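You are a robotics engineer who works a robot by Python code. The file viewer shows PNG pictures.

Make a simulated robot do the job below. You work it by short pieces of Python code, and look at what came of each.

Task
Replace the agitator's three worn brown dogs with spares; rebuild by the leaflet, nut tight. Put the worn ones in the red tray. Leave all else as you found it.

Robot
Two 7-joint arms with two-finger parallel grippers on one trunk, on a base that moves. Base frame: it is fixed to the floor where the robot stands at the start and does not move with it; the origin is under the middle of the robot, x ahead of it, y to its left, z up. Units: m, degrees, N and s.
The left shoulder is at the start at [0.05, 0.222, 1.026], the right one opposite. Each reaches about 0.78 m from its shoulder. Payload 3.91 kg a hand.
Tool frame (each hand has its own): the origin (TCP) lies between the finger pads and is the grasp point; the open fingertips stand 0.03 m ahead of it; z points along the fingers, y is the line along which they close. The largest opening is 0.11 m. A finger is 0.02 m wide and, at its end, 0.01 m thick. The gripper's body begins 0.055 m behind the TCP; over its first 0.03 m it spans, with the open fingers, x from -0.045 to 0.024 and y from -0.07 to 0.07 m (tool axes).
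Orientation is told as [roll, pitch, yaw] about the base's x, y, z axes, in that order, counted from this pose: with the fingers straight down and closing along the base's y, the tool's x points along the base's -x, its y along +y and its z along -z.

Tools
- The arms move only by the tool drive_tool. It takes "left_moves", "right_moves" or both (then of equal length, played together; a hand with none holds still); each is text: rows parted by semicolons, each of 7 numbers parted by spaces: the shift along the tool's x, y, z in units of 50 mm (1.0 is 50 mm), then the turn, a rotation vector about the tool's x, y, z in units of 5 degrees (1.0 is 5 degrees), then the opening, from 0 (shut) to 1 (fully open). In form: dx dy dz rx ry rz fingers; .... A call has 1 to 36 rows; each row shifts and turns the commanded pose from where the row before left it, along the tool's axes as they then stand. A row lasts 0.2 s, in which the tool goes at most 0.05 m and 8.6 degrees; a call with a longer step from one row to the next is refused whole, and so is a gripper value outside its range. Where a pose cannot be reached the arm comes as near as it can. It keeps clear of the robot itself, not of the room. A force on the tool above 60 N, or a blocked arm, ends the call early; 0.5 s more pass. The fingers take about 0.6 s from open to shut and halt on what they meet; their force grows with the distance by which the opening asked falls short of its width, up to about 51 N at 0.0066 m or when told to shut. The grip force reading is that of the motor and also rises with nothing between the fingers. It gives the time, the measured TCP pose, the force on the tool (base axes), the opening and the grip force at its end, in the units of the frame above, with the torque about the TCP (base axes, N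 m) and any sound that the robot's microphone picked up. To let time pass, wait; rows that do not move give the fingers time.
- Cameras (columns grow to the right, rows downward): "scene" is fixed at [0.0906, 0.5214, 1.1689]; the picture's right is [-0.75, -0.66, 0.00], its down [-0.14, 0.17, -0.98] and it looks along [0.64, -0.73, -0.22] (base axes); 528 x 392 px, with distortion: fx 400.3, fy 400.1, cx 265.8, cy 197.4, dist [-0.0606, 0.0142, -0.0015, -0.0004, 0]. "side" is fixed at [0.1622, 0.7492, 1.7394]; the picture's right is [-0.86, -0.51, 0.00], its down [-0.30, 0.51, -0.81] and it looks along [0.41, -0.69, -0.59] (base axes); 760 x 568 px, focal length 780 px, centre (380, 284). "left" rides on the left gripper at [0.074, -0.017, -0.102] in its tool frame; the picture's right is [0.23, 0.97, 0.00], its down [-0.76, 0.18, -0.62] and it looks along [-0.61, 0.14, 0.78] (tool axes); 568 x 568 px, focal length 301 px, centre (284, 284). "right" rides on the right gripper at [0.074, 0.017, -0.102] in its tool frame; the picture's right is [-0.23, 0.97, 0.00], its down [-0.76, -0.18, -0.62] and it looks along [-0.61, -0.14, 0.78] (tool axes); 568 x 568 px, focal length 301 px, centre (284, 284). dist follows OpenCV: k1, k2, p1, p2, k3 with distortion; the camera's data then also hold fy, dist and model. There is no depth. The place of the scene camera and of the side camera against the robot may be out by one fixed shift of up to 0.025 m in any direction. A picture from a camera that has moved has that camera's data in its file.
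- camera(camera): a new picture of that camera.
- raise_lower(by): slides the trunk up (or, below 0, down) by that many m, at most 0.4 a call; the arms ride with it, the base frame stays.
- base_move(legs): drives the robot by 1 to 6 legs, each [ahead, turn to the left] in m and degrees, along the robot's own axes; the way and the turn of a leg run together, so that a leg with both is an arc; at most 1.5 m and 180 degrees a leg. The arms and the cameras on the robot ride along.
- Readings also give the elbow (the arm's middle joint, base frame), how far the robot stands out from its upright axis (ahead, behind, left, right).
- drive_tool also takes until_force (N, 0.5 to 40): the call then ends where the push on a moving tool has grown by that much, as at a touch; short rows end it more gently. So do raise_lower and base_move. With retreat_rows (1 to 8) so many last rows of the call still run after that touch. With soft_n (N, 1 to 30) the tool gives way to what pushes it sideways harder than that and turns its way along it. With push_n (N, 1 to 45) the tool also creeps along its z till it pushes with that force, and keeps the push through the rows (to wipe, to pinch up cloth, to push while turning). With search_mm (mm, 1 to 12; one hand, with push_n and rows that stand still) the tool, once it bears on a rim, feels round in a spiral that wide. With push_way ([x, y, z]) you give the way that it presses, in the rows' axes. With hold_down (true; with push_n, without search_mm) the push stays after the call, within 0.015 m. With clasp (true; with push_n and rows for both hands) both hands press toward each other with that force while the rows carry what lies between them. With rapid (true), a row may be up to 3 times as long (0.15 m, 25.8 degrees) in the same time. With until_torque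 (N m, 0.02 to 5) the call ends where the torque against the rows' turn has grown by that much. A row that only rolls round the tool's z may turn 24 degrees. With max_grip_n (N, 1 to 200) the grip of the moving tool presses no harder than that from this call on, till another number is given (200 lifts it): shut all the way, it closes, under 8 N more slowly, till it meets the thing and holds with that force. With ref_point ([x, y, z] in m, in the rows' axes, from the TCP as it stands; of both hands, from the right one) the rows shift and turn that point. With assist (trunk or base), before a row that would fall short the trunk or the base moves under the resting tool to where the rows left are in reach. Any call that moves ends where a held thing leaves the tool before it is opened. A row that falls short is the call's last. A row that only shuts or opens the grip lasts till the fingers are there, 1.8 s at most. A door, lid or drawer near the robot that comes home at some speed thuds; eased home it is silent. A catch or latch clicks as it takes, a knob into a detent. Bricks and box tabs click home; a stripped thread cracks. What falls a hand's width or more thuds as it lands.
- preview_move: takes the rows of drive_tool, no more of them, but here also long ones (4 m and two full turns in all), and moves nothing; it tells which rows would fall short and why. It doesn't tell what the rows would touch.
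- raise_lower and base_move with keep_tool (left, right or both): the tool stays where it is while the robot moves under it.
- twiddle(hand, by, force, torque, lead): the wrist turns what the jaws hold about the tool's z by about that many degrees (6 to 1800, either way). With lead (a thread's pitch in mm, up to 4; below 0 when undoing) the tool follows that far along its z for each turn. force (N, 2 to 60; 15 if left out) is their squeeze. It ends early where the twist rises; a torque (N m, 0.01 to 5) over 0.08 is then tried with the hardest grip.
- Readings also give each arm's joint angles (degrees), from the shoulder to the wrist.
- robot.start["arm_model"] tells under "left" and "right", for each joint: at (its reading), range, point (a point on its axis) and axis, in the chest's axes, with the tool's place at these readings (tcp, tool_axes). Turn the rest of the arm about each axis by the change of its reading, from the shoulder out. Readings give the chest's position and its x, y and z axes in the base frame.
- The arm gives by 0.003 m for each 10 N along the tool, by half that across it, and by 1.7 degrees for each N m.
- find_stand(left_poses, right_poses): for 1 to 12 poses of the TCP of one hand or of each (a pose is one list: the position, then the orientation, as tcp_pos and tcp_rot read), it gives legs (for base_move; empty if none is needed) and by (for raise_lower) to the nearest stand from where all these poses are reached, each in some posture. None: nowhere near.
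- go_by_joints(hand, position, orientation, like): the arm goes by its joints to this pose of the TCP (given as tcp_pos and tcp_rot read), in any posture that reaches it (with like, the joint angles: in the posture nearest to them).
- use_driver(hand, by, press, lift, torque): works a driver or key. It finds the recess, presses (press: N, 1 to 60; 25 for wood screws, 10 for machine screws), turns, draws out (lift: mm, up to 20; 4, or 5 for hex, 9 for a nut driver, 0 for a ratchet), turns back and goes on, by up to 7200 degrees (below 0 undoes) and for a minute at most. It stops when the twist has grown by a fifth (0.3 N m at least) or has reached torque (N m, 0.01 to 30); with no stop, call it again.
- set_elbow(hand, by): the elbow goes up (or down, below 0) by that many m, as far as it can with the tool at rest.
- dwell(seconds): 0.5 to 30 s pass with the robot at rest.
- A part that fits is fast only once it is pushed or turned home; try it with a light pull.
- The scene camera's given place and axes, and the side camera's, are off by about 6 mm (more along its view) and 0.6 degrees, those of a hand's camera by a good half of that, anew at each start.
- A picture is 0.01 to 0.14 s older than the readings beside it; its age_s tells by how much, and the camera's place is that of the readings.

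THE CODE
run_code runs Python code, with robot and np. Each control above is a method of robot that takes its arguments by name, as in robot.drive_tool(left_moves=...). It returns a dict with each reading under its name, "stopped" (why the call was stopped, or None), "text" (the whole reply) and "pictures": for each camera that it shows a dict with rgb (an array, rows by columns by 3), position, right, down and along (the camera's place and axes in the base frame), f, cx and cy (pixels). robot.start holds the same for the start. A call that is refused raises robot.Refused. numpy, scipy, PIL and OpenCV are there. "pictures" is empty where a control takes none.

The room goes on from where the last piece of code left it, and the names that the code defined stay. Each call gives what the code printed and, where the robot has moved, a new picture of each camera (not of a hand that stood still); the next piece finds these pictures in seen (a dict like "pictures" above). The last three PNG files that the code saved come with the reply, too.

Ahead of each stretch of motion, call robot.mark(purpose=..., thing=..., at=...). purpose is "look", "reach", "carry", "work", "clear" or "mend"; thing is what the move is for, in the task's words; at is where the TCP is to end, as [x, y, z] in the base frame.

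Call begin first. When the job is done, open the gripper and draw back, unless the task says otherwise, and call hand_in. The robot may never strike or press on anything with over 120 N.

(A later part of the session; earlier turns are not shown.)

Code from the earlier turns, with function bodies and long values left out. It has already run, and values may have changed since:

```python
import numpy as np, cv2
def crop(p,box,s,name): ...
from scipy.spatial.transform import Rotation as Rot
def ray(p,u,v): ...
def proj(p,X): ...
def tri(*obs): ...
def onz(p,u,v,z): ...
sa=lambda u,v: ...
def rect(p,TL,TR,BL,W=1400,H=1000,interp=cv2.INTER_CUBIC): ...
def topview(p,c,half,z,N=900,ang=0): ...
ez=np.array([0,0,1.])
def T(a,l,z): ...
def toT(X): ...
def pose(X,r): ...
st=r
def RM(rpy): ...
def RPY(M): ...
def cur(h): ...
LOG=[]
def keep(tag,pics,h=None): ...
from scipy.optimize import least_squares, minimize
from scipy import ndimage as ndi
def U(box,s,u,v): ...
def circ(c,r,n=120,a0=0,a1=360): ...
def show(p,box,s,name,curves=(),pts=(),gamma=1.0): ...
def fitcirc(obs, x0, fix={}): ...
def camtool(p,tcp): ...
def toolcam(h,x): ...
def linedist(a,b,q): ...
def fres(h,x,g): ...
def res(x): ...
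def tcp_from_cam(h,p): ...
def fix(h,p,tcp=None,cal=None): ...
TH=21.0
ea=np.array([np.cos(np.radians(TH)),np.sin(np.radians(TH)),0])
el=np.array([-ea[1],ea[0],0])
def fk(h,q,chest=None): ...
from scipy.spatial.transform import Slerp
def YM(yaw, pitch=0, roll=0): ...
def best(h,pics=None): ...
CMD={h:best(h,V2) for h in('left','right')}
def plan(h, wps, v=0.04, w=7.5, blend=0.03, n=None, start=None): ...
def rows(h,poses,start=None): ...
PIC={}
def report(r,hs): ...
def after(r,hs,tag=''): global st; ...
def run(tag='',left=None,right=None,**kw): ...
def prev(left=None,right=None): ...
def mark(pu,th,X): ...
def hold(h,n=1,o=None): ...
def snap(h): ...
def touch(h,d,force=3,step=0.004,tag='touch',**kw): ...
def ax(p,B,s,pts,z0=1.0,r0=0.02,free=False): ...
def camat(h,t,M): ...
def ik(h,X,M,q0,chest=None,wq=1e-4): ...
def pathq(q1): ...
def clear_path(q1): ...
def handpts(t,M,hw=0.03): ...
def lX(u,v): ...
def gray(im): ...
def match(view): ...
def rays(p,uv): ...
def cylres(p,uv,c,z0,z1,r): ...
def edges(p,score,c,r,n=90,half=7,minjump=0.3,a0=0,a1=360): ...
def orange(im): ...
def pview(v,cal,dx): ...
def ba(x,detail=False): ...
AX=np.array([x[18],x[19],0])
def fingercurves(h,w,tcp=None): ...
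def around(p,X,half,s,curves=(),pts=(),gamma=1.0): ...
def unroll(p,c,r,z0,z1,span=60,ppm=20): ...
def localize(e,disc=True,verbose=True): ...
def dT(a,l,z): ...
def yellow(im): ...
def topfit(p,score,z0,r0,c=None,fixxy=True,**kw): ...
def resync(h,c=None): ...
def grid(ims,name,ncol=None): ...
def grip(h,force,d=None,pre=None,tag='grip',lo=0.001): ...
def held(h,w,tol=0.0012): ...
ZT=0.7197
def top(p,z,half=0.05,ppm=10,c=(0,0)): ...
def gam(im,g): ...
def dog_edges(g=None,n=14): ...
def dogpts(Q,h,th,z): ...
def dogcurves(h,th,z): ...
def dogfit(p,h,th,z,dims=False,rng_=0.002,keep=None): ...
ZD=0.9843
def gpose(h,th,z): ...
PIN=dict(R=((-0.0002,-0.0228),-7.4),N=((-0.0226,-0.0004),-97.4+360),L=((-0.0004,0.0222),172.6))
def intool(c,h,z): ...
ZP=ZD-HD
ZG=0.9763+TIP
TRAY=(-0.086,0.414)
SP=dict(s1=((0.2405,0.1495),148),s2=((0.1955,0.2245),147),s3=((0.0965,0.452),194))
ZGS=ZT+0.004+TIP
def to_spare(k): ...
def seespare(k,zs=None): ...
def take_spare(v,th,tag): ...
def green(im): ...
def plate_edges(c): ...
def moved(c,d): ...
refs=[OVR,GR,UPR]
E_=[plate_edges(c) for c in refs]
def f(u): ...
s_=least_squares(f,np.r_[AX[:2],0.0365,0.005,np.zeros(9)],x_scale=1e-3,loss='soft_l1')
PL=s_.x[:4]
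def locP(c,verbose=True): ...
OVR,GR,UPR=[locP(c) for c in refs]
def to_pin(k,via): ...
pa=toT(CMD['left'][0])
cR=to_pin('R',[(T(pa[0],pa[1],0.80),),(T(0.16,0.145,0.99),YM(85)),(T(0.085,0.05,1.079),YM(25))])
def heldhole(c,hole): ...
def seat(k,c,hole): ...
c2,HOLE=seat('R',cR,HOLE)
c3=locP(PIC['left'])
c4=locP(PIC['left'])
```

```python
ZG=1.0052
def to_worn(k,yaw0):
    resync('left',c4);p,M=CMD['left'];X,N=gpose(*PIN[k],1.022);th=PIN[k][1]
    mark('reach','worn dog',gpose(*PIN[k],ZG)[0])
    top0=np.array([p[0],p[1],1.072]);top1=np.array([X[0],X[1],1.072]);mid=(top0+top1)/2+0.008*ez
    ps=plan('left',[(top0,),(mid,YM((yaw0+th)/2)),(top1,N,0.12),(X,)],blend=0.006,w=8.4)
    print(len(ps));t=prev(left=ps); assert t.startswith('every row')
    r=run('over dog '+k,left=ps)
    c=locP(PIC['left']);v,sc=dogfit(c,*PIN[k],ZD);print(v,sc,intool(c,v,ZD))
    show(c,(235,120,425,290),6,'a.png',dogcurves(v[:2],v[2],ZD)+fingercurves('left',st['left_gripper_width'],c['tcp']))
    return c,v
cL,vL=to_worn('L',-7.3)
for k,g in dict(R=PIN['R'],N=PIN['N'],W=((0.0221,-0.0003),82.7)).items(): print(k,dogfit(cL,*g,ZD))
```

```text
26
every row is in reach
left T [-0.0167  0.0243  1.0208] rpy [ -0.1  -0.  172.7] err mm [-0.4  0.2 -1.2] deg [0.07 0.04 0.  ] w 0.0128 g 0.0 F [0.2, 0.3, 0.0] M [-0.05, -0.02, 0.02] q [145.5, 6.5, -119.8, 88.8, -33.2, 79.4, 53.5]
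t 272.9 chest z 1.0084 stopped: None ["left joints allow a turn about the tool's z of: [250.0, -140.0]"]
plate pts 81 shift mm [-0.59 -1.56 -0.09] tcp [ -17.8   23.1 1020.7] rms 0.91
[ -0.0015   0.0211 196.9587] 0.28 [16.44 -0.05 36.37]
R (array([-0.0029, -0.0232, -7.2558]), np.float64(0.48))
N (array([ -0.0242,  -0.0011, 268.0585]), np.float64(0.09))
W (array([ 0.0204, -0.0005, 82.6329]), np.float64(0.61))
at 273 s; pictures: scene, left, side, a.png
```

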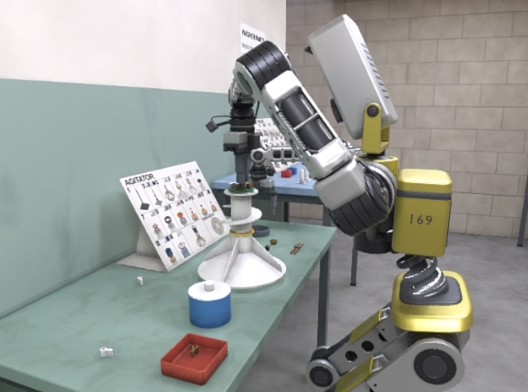

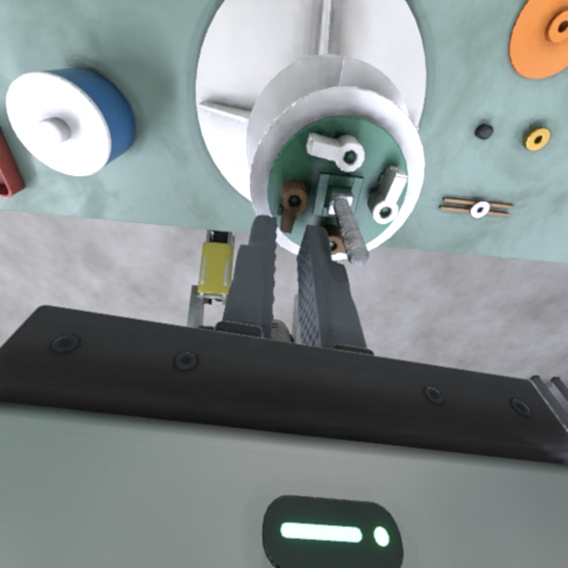

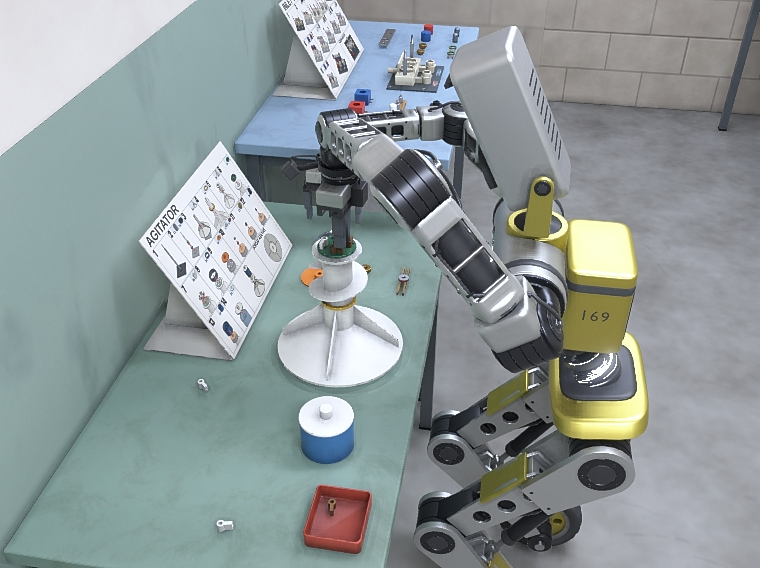

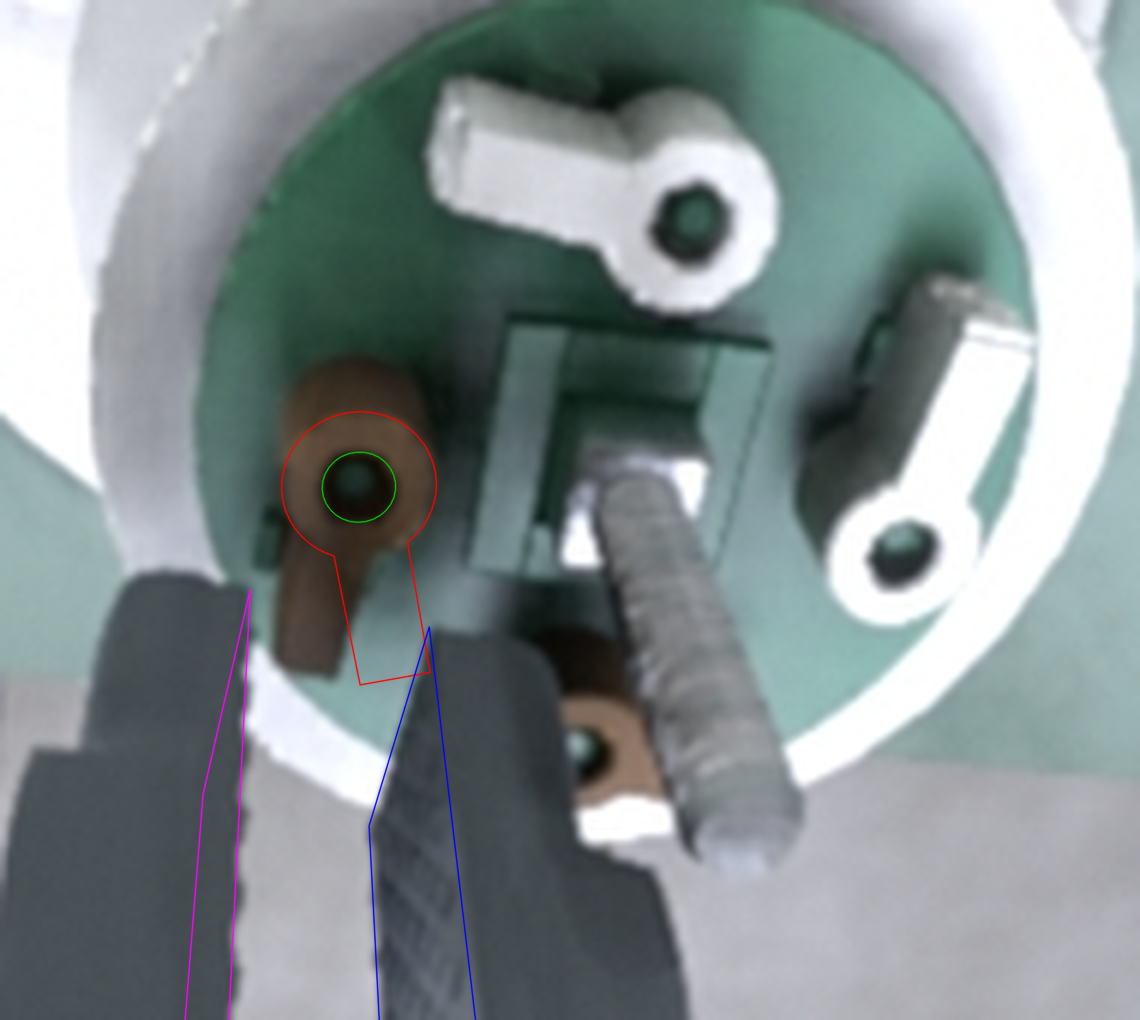

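```python
raw=[fix('left',e['p'],e['tcp']) for e in LOG if e['tag'] in('over dog R','at dog R','grip dog R','dog R up','spare over R','seat R','over dog L')]
E_=[plate_edges(c) for c in raw];wts=[1]*6+[0.4]
def f(u): return np.concatenate([cylres(moved(c,u[5+3*i:8+3*i]),e,u[:2],u[4]-u[3],u[4],u[2])/0.00012 for i,(c,e) in enumerate(zip(raw,E_))]+[u[5:]/np.repeat(wts,3)/0.0004,[(u[3]-0.005)/0.002]])
s_=least_squares(f,np.r_[AX[:2],0.035,0.005,0.9703,np.zeros(3*len(raw))],x_scale=1e-3,loss='soft_l1');print(toT([*s_.x[:2],s_.x[4]]),s_.x[2:4],(s_.x[5:]*1e3).round(1))
PL=s_.x[:4];ZP=s_.x[4]
cL=locP(raw[-1])
def holefit(c,h,th,z=ZD): return dogfit(c,h,th,z,rng_=0.0015,keep=lambda Q:Q[:,0]<0.005)[0]
vL=holefit(cL,*PIN['L']);print(vL,intool(cL,vL,ZD))
def pull_worn(k,c,v):
    resync('left',c);th=PIN[k][1];X,M=gpose(v[:2],th,ZG)
    r=run('at dog '+k,left=plan('left',[(X,M,0.115)],v=0.006),until_force=5);assert not r['stopped']
    c=locP(PIC['left']);v=holefit(c,v[:2],th);e=intool(c,v,ZD);print('hole in tool',e);assert abs(e[0]-16)<1.5 and abs(e[1])<1.5
    PIN[k]=(tuple(v[:2]),th)
    grip('left',25,None,None,'grip dog '+k)
    mark('carry','worn dog',T(*TRAY,0.76))
    p,M=CMD['left']
    r=run('dog up '+k,left=plan('left',[(p+0.02*ez,)],v=0.006),until_force=8);assert not r['stopped'];held('left',0.0048)
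    up=locP(PIC['left'])
    grid([show(c,(245,150,375,280),6.5,None,dogcurves(*PIN[k],ZD)),show(up,(245,150,375,280),6.5,None)],'a.png');return up
UPL=pull_worn('L',cL,vL);print(PIN)
```

```text
[-0.0005 -0.      0.9705] [0.0355 0.0039] [-0.5 -0.  -0.1 -0.5  0.2  0.4  0.1  0.1 -0.3 -0.1  0.   0.2  0.   0.8
  0.1 -0.4  0.3  0.8  0.3 -0.3 -0.1]
plate pts 81 shift mm [ 0.27 -0.32 -0.12] tcp [ -16.6   23.9 1020.6] rms 0.85
[ -0.0002   0.0219 179.1847] [16.46 -0.02 36.34]
left T [-0.0161  0.0249  1.0056] rpy [ -0.1   0.1 172.7] err mm [0.  0.9 0.4] deg [ 0.08 -0.08 -0.02] w 0.0128 g 0.1 F [0.0, 0.5, 0.0] M [-0.01, 0.0, 0.02] q [144.6, 6.5, -120.4, 90.9, -34.2, 76.9, 54.3]
t 274.3 chest z 1.0084 stopped: None ["left joints allow a turn about the tool's z of: [250.0, -140.0]"]
plate pts 47 shift mm [-0.15 -0.97 -0.37] tcp [ -16.6   24.  1005.2] rms 0.65
hole in tool [16.51 -0.01 20.94]
left T [-0.0163  0.0249  1.0055] rpy [ -0.1   0.1 172.7] err mm [-0.2  0.9  0.3] deg [ 0.15 -0.04 -0.02] w 0.005 g 21.7 F [0.5, 0.3, 1.4] M [0.02, -0.02, 0.0] q [144.6, 6.5, -120.4, 90.8, -34.2, 77.0, 54.3]
t 275.1 chest z 1.0084 stopped: None ["left joints allow a turn about the tool's z of: [250.0, -140.0]"]
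left T [-0.0164  0.0249  1.0258] rpy [ -0.1   0.  172.7] err mm [-0.3  1.   0.6] deg [0.09 0.01 0.01] w 0.005 g 22.1 F [0.9, 0.0, 0.2] M [-0.02, -0.02, -0.01] q [145.6, 6.7, -119.2, 88.2, -33.3, 80.4, 53.5]
t 276.7 chest z 1.0084 stopped: None ["left joints allow a turn about the tool's z of: [250.0, -140.0]"]
plate pts 77 shift mm [-0.17 -0.4   0.1 ] tcp [ -16.7   24.6 1025.9] rms 0.95
{'R': ((-0.00042, -0.02258), -7.3), 'N': ((-0.02265, -0.00012), 262.7), 'L': ((np.float64(-0.0001670646546355524), np.float64(0.0219558525193494)), 172.7)}
at 277 s; pictures: scene, left, side, a.png
```

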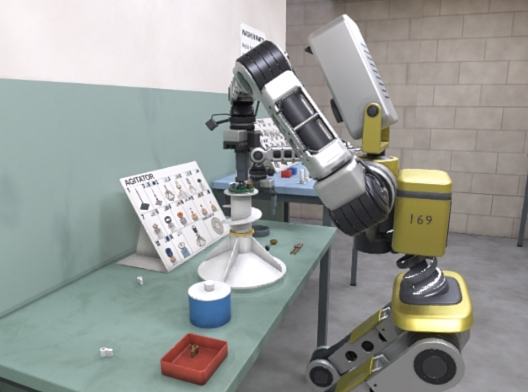

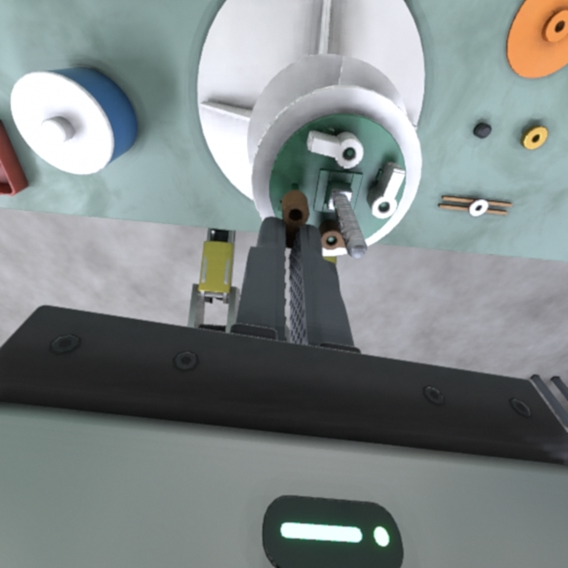

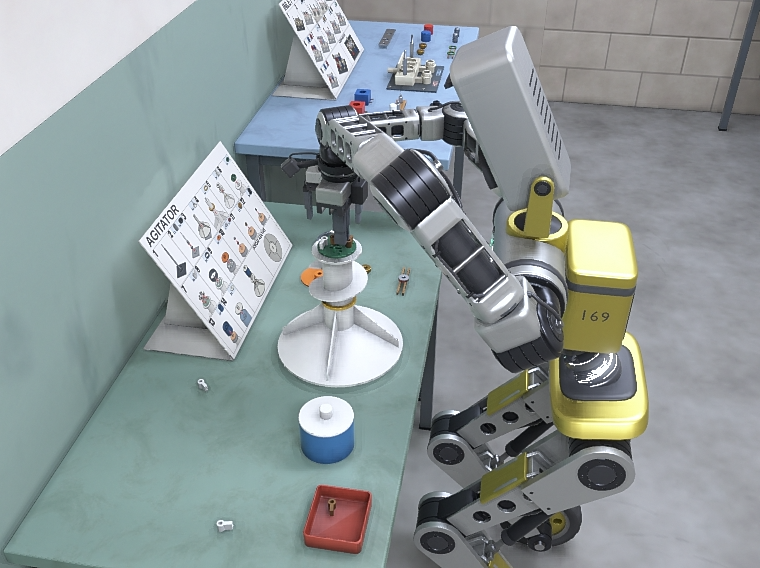

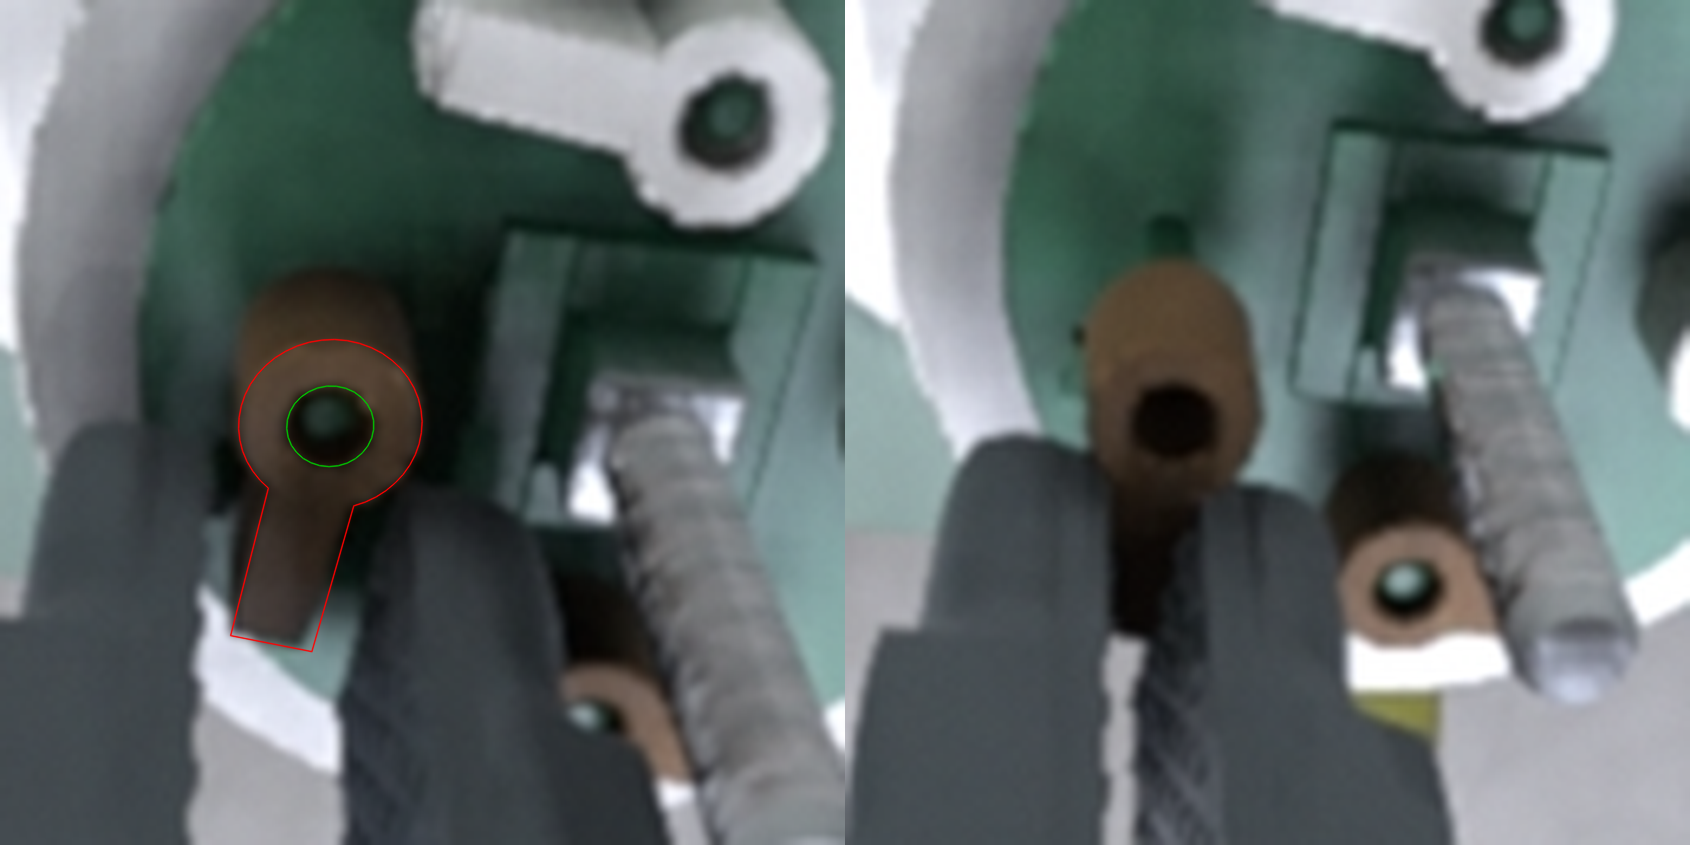

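```python
def to_tray(pos,yaws):
    p,M=CMD['left'];pa=toT(p);w=st['left_gripper_width']
    mark('carry','worn dog',T(*pos,0.76))
    way=[(T(pa[0],pa[1],1.075),),(T(-0.01,0.15,1.075),YM(yaws[0])),(T(*pos,0.90),YM(yaws[1])),(T(*pos,0.766),)]
    ps=plan('left',way,blend=0.012,w=8);t=prev(left=ps);assert t.startswith('every row')
    r=run('over tray',left=ps);held('left',w)
    r=touch('left',(0,0,-0.011),2.5,0.0016,tag='dog in tray');assert r['stopped'];resync('left')
    mark('clear','worn dog',CMD['left'][0]+0.06*ez)
    r=run('release in tray',left=hold('left',1,0.13))
to_tray((-0.09,0.43),(168,158))
```

```text
every row is in reach
left T [-0.09    0.4302  0.7671] rpy [  0.1  -0.3 157.9] err mm [-0.   0.2  1.1] deg [-0.07  0.25 -0.11] w 0.005 g 21.8 F [0.4, 0.1, -0.3] M [-0.02, 0.01, 0.0] q [119.8, 95.8, -129.4, 123.1, -97.7, 83.7, 6.4]
t 280.6 chest z 1.0101 stopped: None ["left joints allow a turn about the tool's z of: [170.0, -160.0]"]
left T [-0.0899  0.4305  0.7604] rpy [ -0.   -0.2 157.9] err mm [0.1 0.5 5.4] deg [ 0.02  0.19 -0.06] w 0.005 g 22.0 F [0.0, -0.4, 0.2] M [0.01, 0.0, 0.0] q [118.8, 95.5, -129.9, 122.8, -98.3, 82.3, 6.5]
t 282.2 chest z 1.0101 stopped: stopped in row 6 (left hand): the force on the tool changed by as much as was asked; the commanded pose now lies on the row's line, as far along as the tool got ["left joints allow a turn about the tool's z of: [170.0, -160.0]", "stopped in row 6 (left hand): the force on the tool changed by as much as was asked; the commanded pose now lies on the row's line, as far along as the tool got"]
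left T [-0.09    0.4305  0.7603] rpy [ -0.   -0.2 157.9] err mm [-0.1  0.  -0.1] deg [-0.  0. -0.] w 0.014 g 0.2 F [-0.3, -0.5, 0.2] M [0.0, 0.03, -0.01] q [118.8, 95.5, -129.9, 122.8, -98.3, 82.3, 6.5]
t 282.8 chest z 1.0101 stopped: None ["left joints allow a turn about the tool's z of: [170.0, -160.0]"]
at 283 s; pictures: scene, left, side
```

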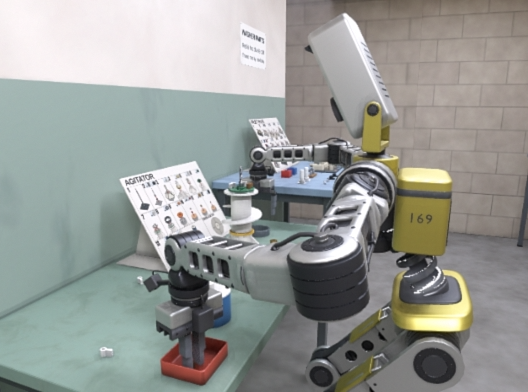

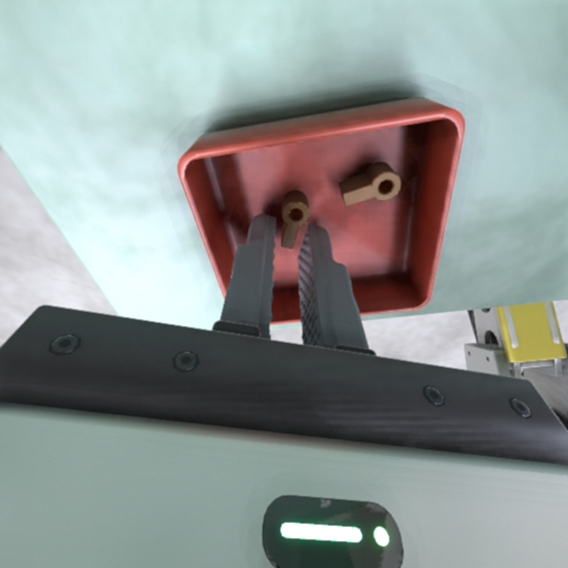

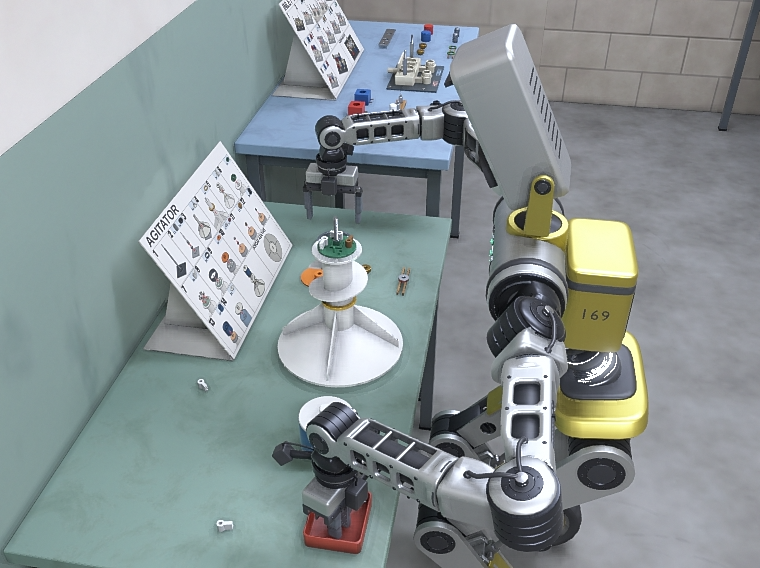

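```python
HD=0.014;ZS=ZT+HD
e=[e for e in LOG if e['tag']=='over s2 again'][0];cc=fix('left',e['p'],e['tcp'])
v,sc=dogfit(cc,*SP['s1'],ZS,rng_=0.003);print(v,sc);SP['s1']=(tuple(v[:2]),v[2])
def to_spare(k):
    p,M=CMD['left'];X,N=gpose(*SP[k],ZGS+0.021)
    mark('reach','spare dog',X-0.021*ez)
    mid=(p+X)/2+dT(0.02,0.03,0);mid[2]=0.835
    ps=plan('left',[(p+0.06*ez,),(mid,Slerp([0,1],Rot.from_matrix([M,N]))(0.6).as_matrix()),(X+0.025*ez,N,0.135),(X,)],blend=0.015,w=8,v=0.036)
    t=prev(left=ps); assert t.startswith('every row')
    r=run('over '+k,left=ps)
    c=PIC['left'];v=holefit(c,*SP[k],ZS);print(v,intool(c,v,ZS))
    show(c,(235,150,355,270),8,'a.png',dogcurves(v[:2],SP[k][1],ZS)+fingercurves('left',st['left_gripper_width'],c['tcp']))
    return v
vs=to_spare('s1')
```

```text
[  0.2378   0.1498 142.7293] 0.57
every row is in reach
left T [0.2247 0.1591 0.7745] rpy [ -0.2   0.1 142.8] err mm [-0.3 -0.4  0.8] deg [ 0.15 -0.2   0.07] w 0.014 g 0.0 F [0.3, 0.6, -0.2] M [0.01, 0.01, -0.02] q [90.5, 4.6, -110.2, 30.6, -72.4, 80.2, -13.0]
t 286.5 chest z 1.0117 stopped: None ["left joints allow a turn about the tool's z of: [160.0, -190.0]"]
[  0.2385   0.1499 136.2341] [16.37 -0.85 40.8 ]
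at 286 s; pictures: scene, left, side, a.png
```

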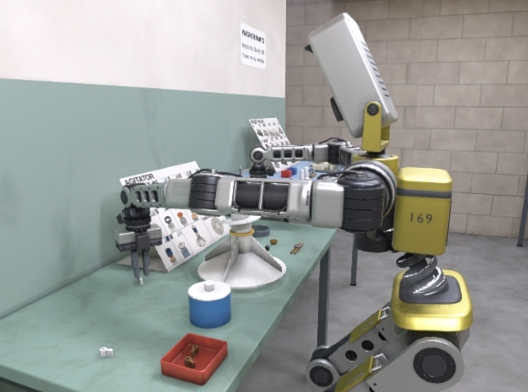

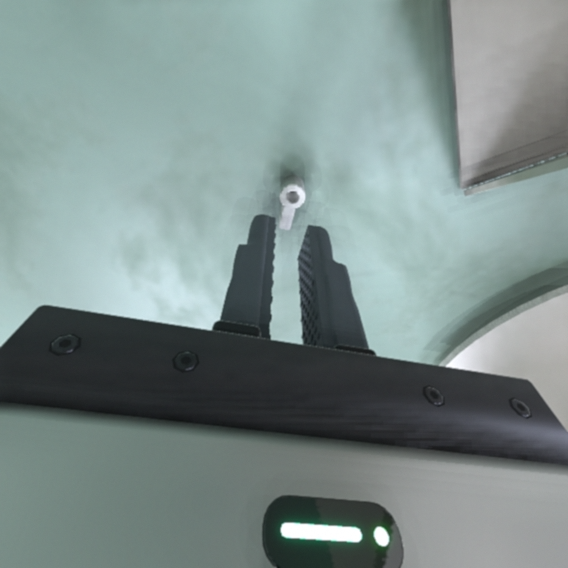

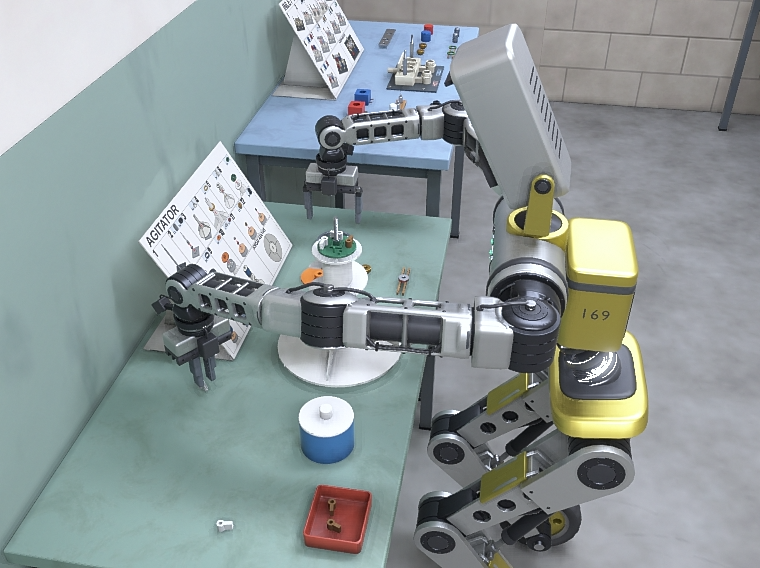

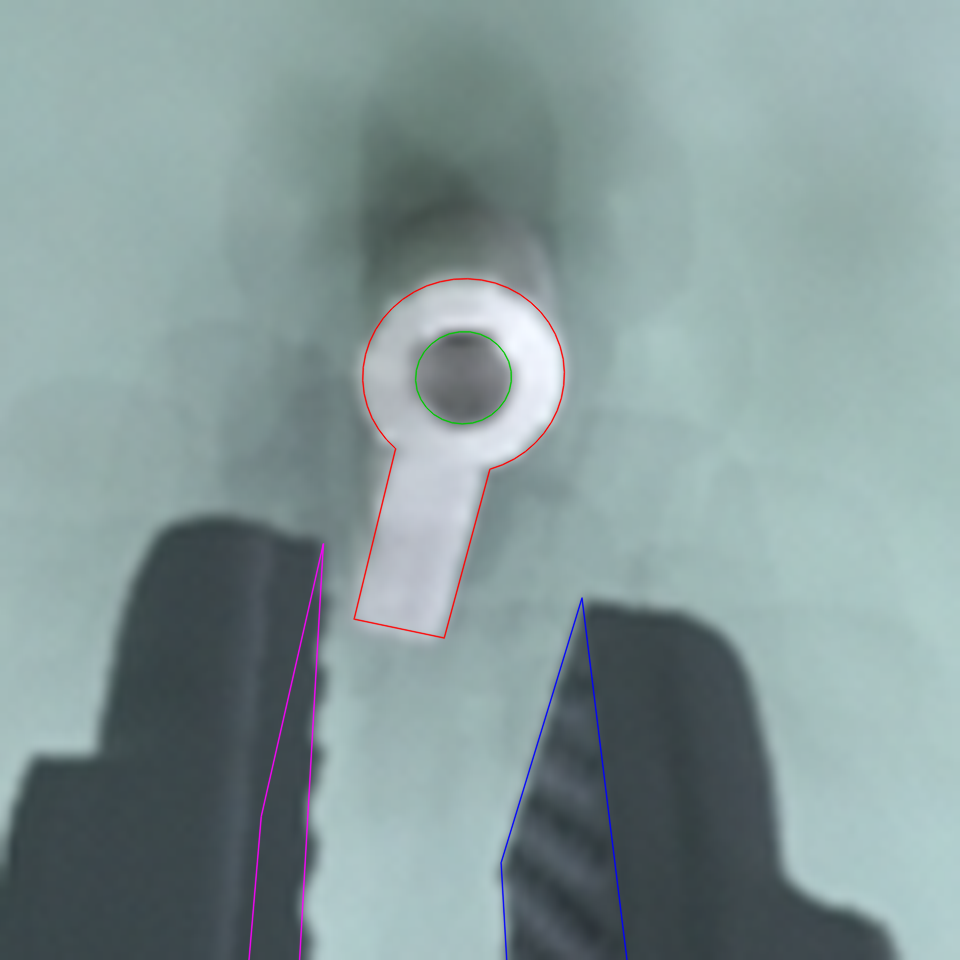

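```python
ZGS=0.7535
HOLE=take_spare(vs,142.7,'s1')
pa=toT(CMD['left'][0])
cL2=to_pin('L',[(T(pa[0]-0.003,pa[1],0.80),),(T(0.165,0.15,0.99),YM(158)),(T(0.065,0.08,1.079),YM(170))])
print(heldhole(cL2,HOLE))
grid([show(UPL,(245,150,375,280),6.5,None),show(cL2,(245,150,375,280),6.5,None)],'b.png')
```

```text
left T [0.2264 0.1594 0.7536] rpy [  0.2  -0.2 143. ] err mm [ 0.6 -0.3  0.1] deg [-0.17  0.24  0.28] w 0.014 g 0.0 F [-0.1, 0.2, -0.8] M [0.03, 0.01, -0.05] q [87.4, 2.0, -110.0, 24.5, -72.4, 79.6, -16.0]
t 287.8 chest z 1.0117 stopped: None ["left joints allow a turn about the tool's z of: [150.0, -190.0]"]
before grip [15.41  0.9  19.9 ] 0.49
left T [0.2264 0.1594 0.7535] rpy [  0.2  -0.2 143. ] err mm [ 0.7 -0.3 -0. ] deg [-0.17  0.23  0.28] w 0.0044 g 50.8 F [-1.6, -0.3, 1.1] M [-0.02, -0.01, 0.01] q [87.4, 2.0, -110.0, 24.4, -72.4, 79.6, -16.1]
t 288.8 chest z 1.0117 stopped: None ["left joints allow a turn about the tool's z of: [150.0, -190.0]"]
gripped [15.81  0.34 19.74] 0.33
every row is in reach
left T [-0.0167  0.0241  1.0255] rpy [  0.1  -0.1 172.6] err mm [-0.6  0.1  0.5] deg [-0.11  0.04 -0.05] w 0.0048 g 31.8 F [0.0, 0.8, -0.2] M [-0.03, 0.01, -0.02] q [130.6, 12.0, -100.5, 88.6, -50.4, 90.6, 65.4]
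t 292.4 chest z 1.01 stopped: None ["left joints allow a turn about the tool's z of: [250.0, -140.0]"]
plate pts 50 shift mm [-0.37  0.02 -0.52] tcp [ -17.    24.2 1025. ] rms 0.64
(array([0.016 , 0.0003, 0.0197]), np.float64(0.33))
at 292 s; pictures: scene, left, side, a.png, b.png
```

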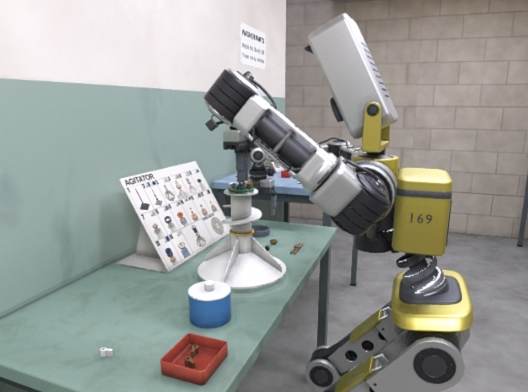

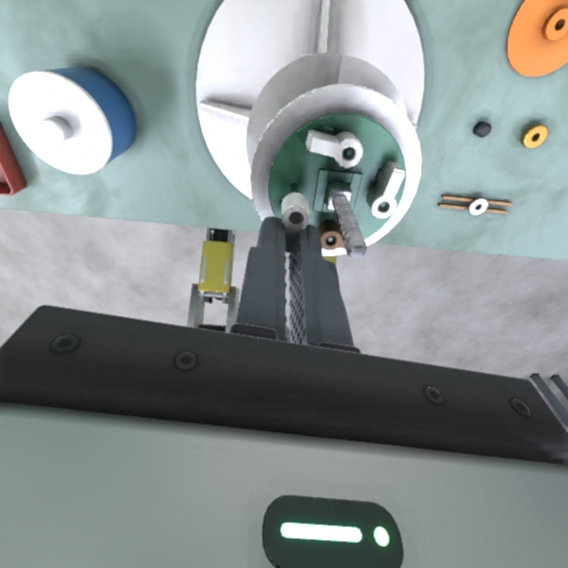

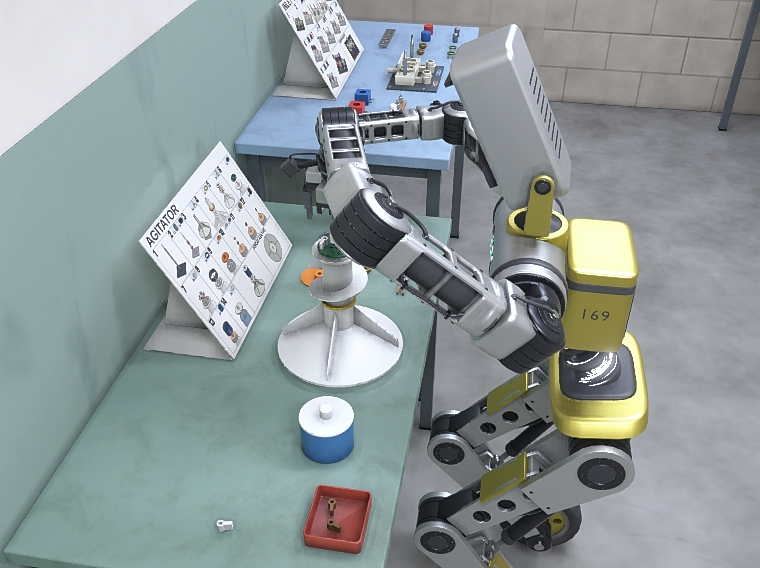

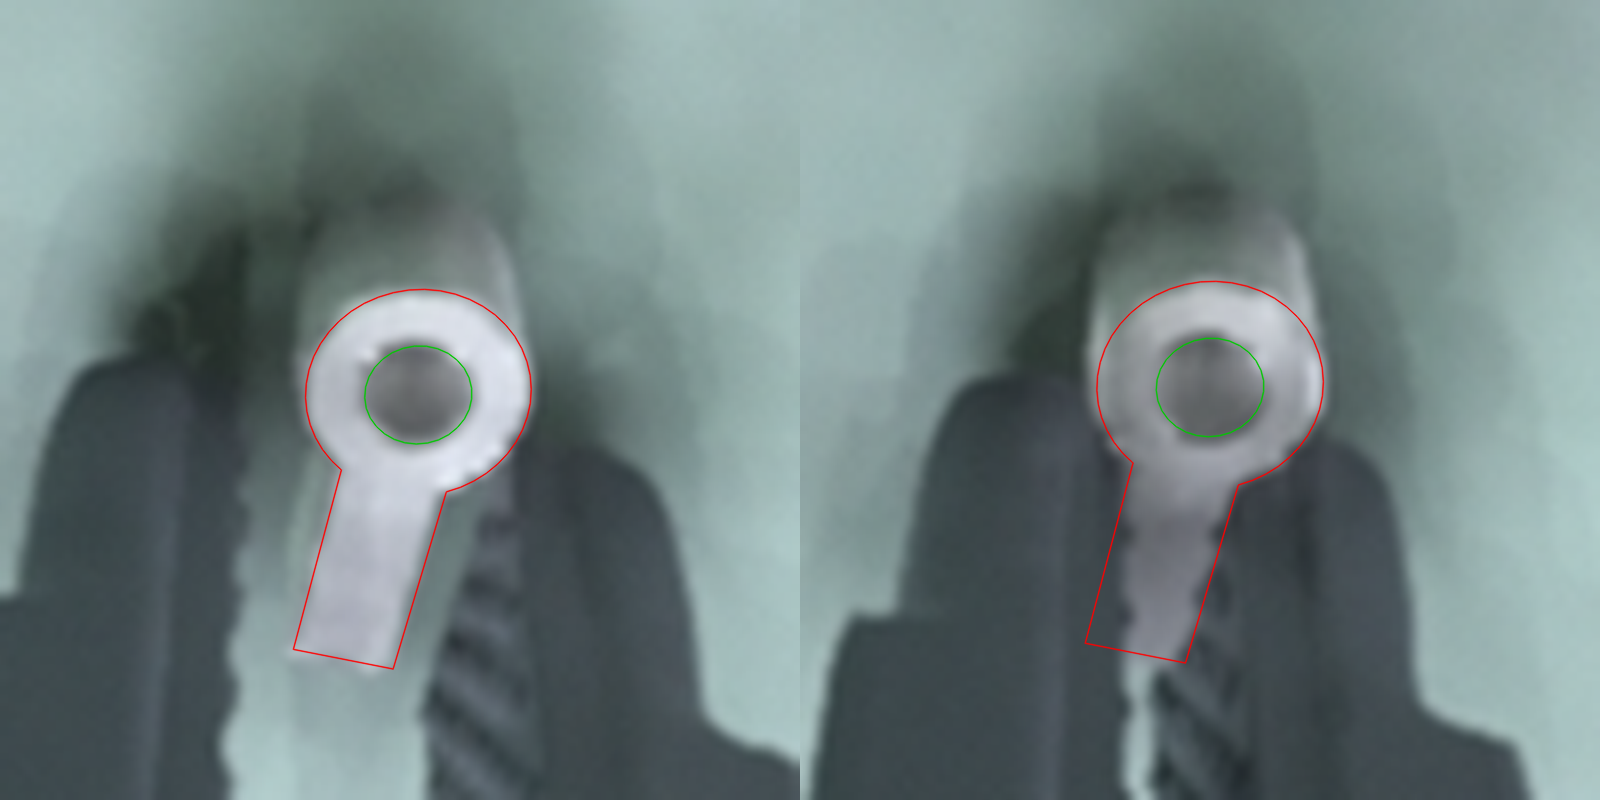

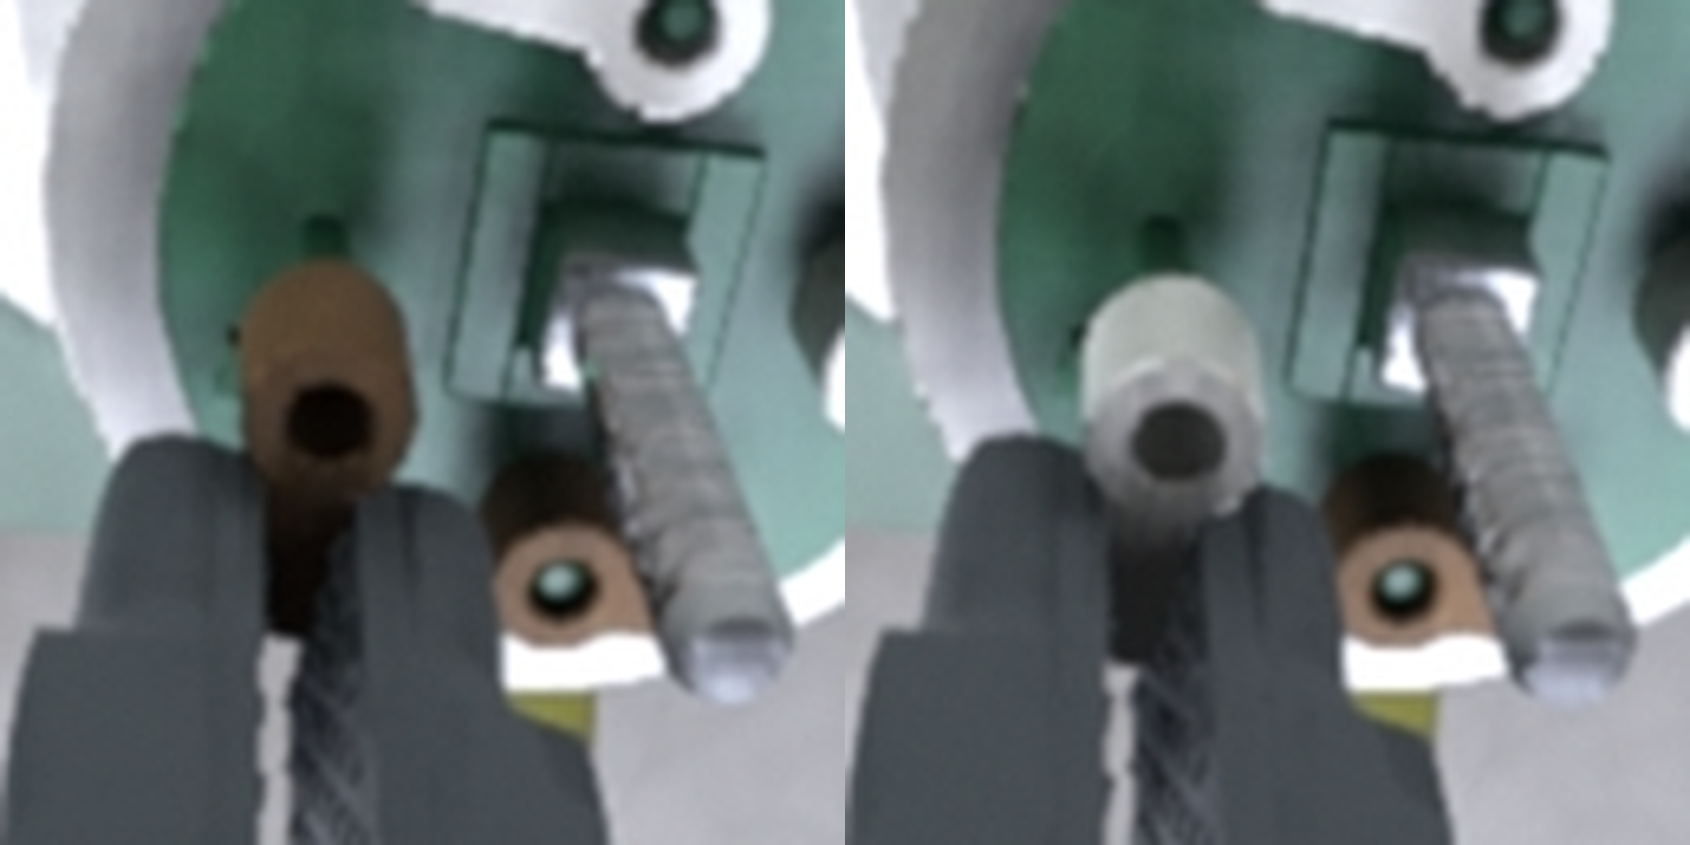

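```python
c2,HOLE=seat('L',cL2,HOLE)
grid([show(c2,(245,150,375,280),6.5,None)],'a.png')
print(st['stopped'])
```

```text
hole in tool [16.04  0.34 19.7 ] 0.33
correction [  0.96   0.09 -21.02]
left T [-0.0152  0.0252  1.0037] rpy [  0.1  -0.  172.5] err mm [0.9 0.8 2.7] deg [-0.12 -0.01 -0.16] w 0.0048 g 31.3 F [-0.5, 0.1, 3.4] M [0.0, 0.02, -0.02] q [128.9, 12.5, -101.7, 91.3, -52.1, 87.7, 66.4]
t 295.2 chest z 1.01 stopped: None ["left joints allow a turn about the tool's z of: [250.0, -140.0]"]
plate pts 34 shift mm [-0.77 -1.12 -0.31] tcp [ -16.3   24.4 1003.4] rms 0.64
above seat by mm -0.57 (array([0.016 , 0.0003, 0.0197]), np.float64(0.55))
None
at 295 s; pictures: scene, left, side, a.png
```

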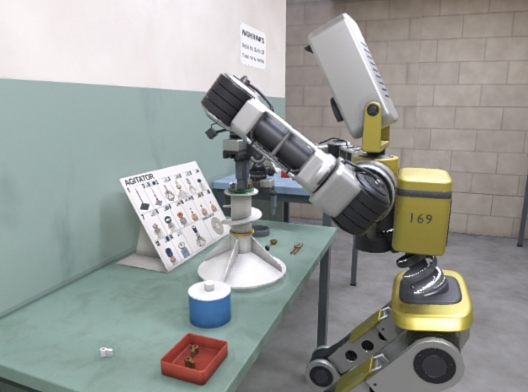

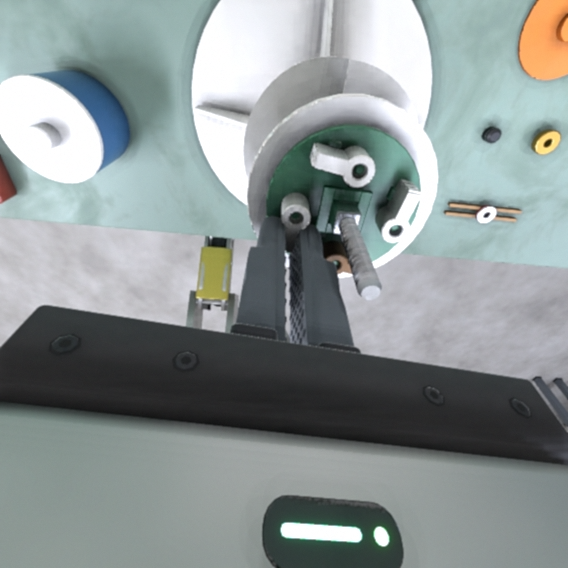

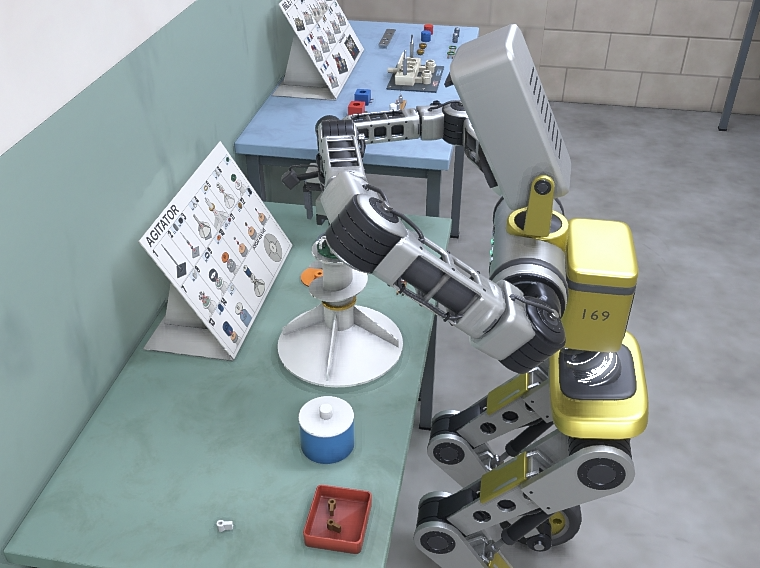

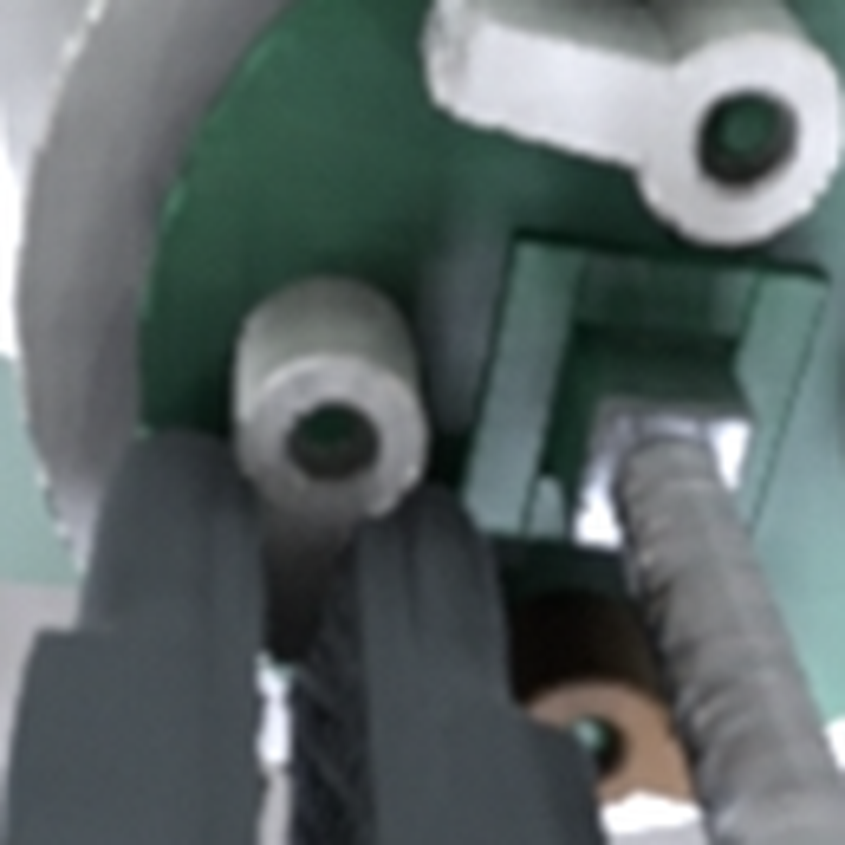

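```python
mark('clear','spare dog',CMD['left'][0]+0.07*ez)
p,M=CMD['left']
r=run('release L',left=[(p+0.002*ez,M,0.115)])
c4=locP(PIC['left']);print(holefit(c4,*PIN['L']))
relL=c4
cN,vN=to_worn('N',172.7)
vN=holefit(cN,*PIN['N']);print(vN,intool(cN,vN,ZD))
for k,g in dict(R=PIN['R'],L=PIN['L'],W=((0.0221,-0.0003),82.7)).items(): print(k,dogfit(cN,*g,ZD))
```

```text
left T [-0.0142  0.0258  1.0045] rpy [  0.1   0.  172.6] err mm [ 2.1  1.4 -0.9] deg [ 0.02 -0.03  0.03] w 0.0127 g 0.0 F [-0.1, -0.2, 0.0] M [-0.01, -0.01, 0.02] q [128.9, 12.5, -101.6, 91.0, -52.1, 87.9, 66.2]
t 295.9 chest z 1.0099 stopped: None ["left joints allow a turn about the tool's z of: [250.0, -140.0]"]
plate pts 31 shift mm [-0.9  -1.11 -0.35] tcp [ -15.4   25.  1004.1] rms 0.76
[ -0.0003   0.0226 167.1575]
16
every row is in reach
left T [-0.024  -0.0162  1.022 ] rpy [  0.3   0.1 -97. ] err mm [ 0.7 -0.2  0. ] deg [ 0.14 -0.23  0.27] w 0.0127 g 0.1 F [0.1, 1.0, -0.1] M [-0.01, 0.01, 0.0] q [144.5, 0.2, -117.5, 84.2, -31.8, 79.6, 146.5]
t 299.5 chest z 1.0099 stopped: None ["left joints allow a turn about the tool's z of: [340.0, -50.0]"]
plate pts 82 shift mm [-1.15 -0.24 -0.4 ] tcp [ -25.1  -16.  1021.6] rms 0.92
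[ -0.0228  -0.0005 253.6256] 0.28 [15.71  0.21 37.37]
[ -0.0228  -0.0003 267.6526] [15.82  0.16 37.37]
R (array([-0.0006, -0.0232, -0.8134]), np.float64(0.09))
L (array([  0.    ,   0.0228, 173.8696]), np.float64(0.59))
W (array([ 0.0218, -0.001 , 81.0941]), np.float64(0.54))
at 299 s; pictures: scene, left, side, a.png
```

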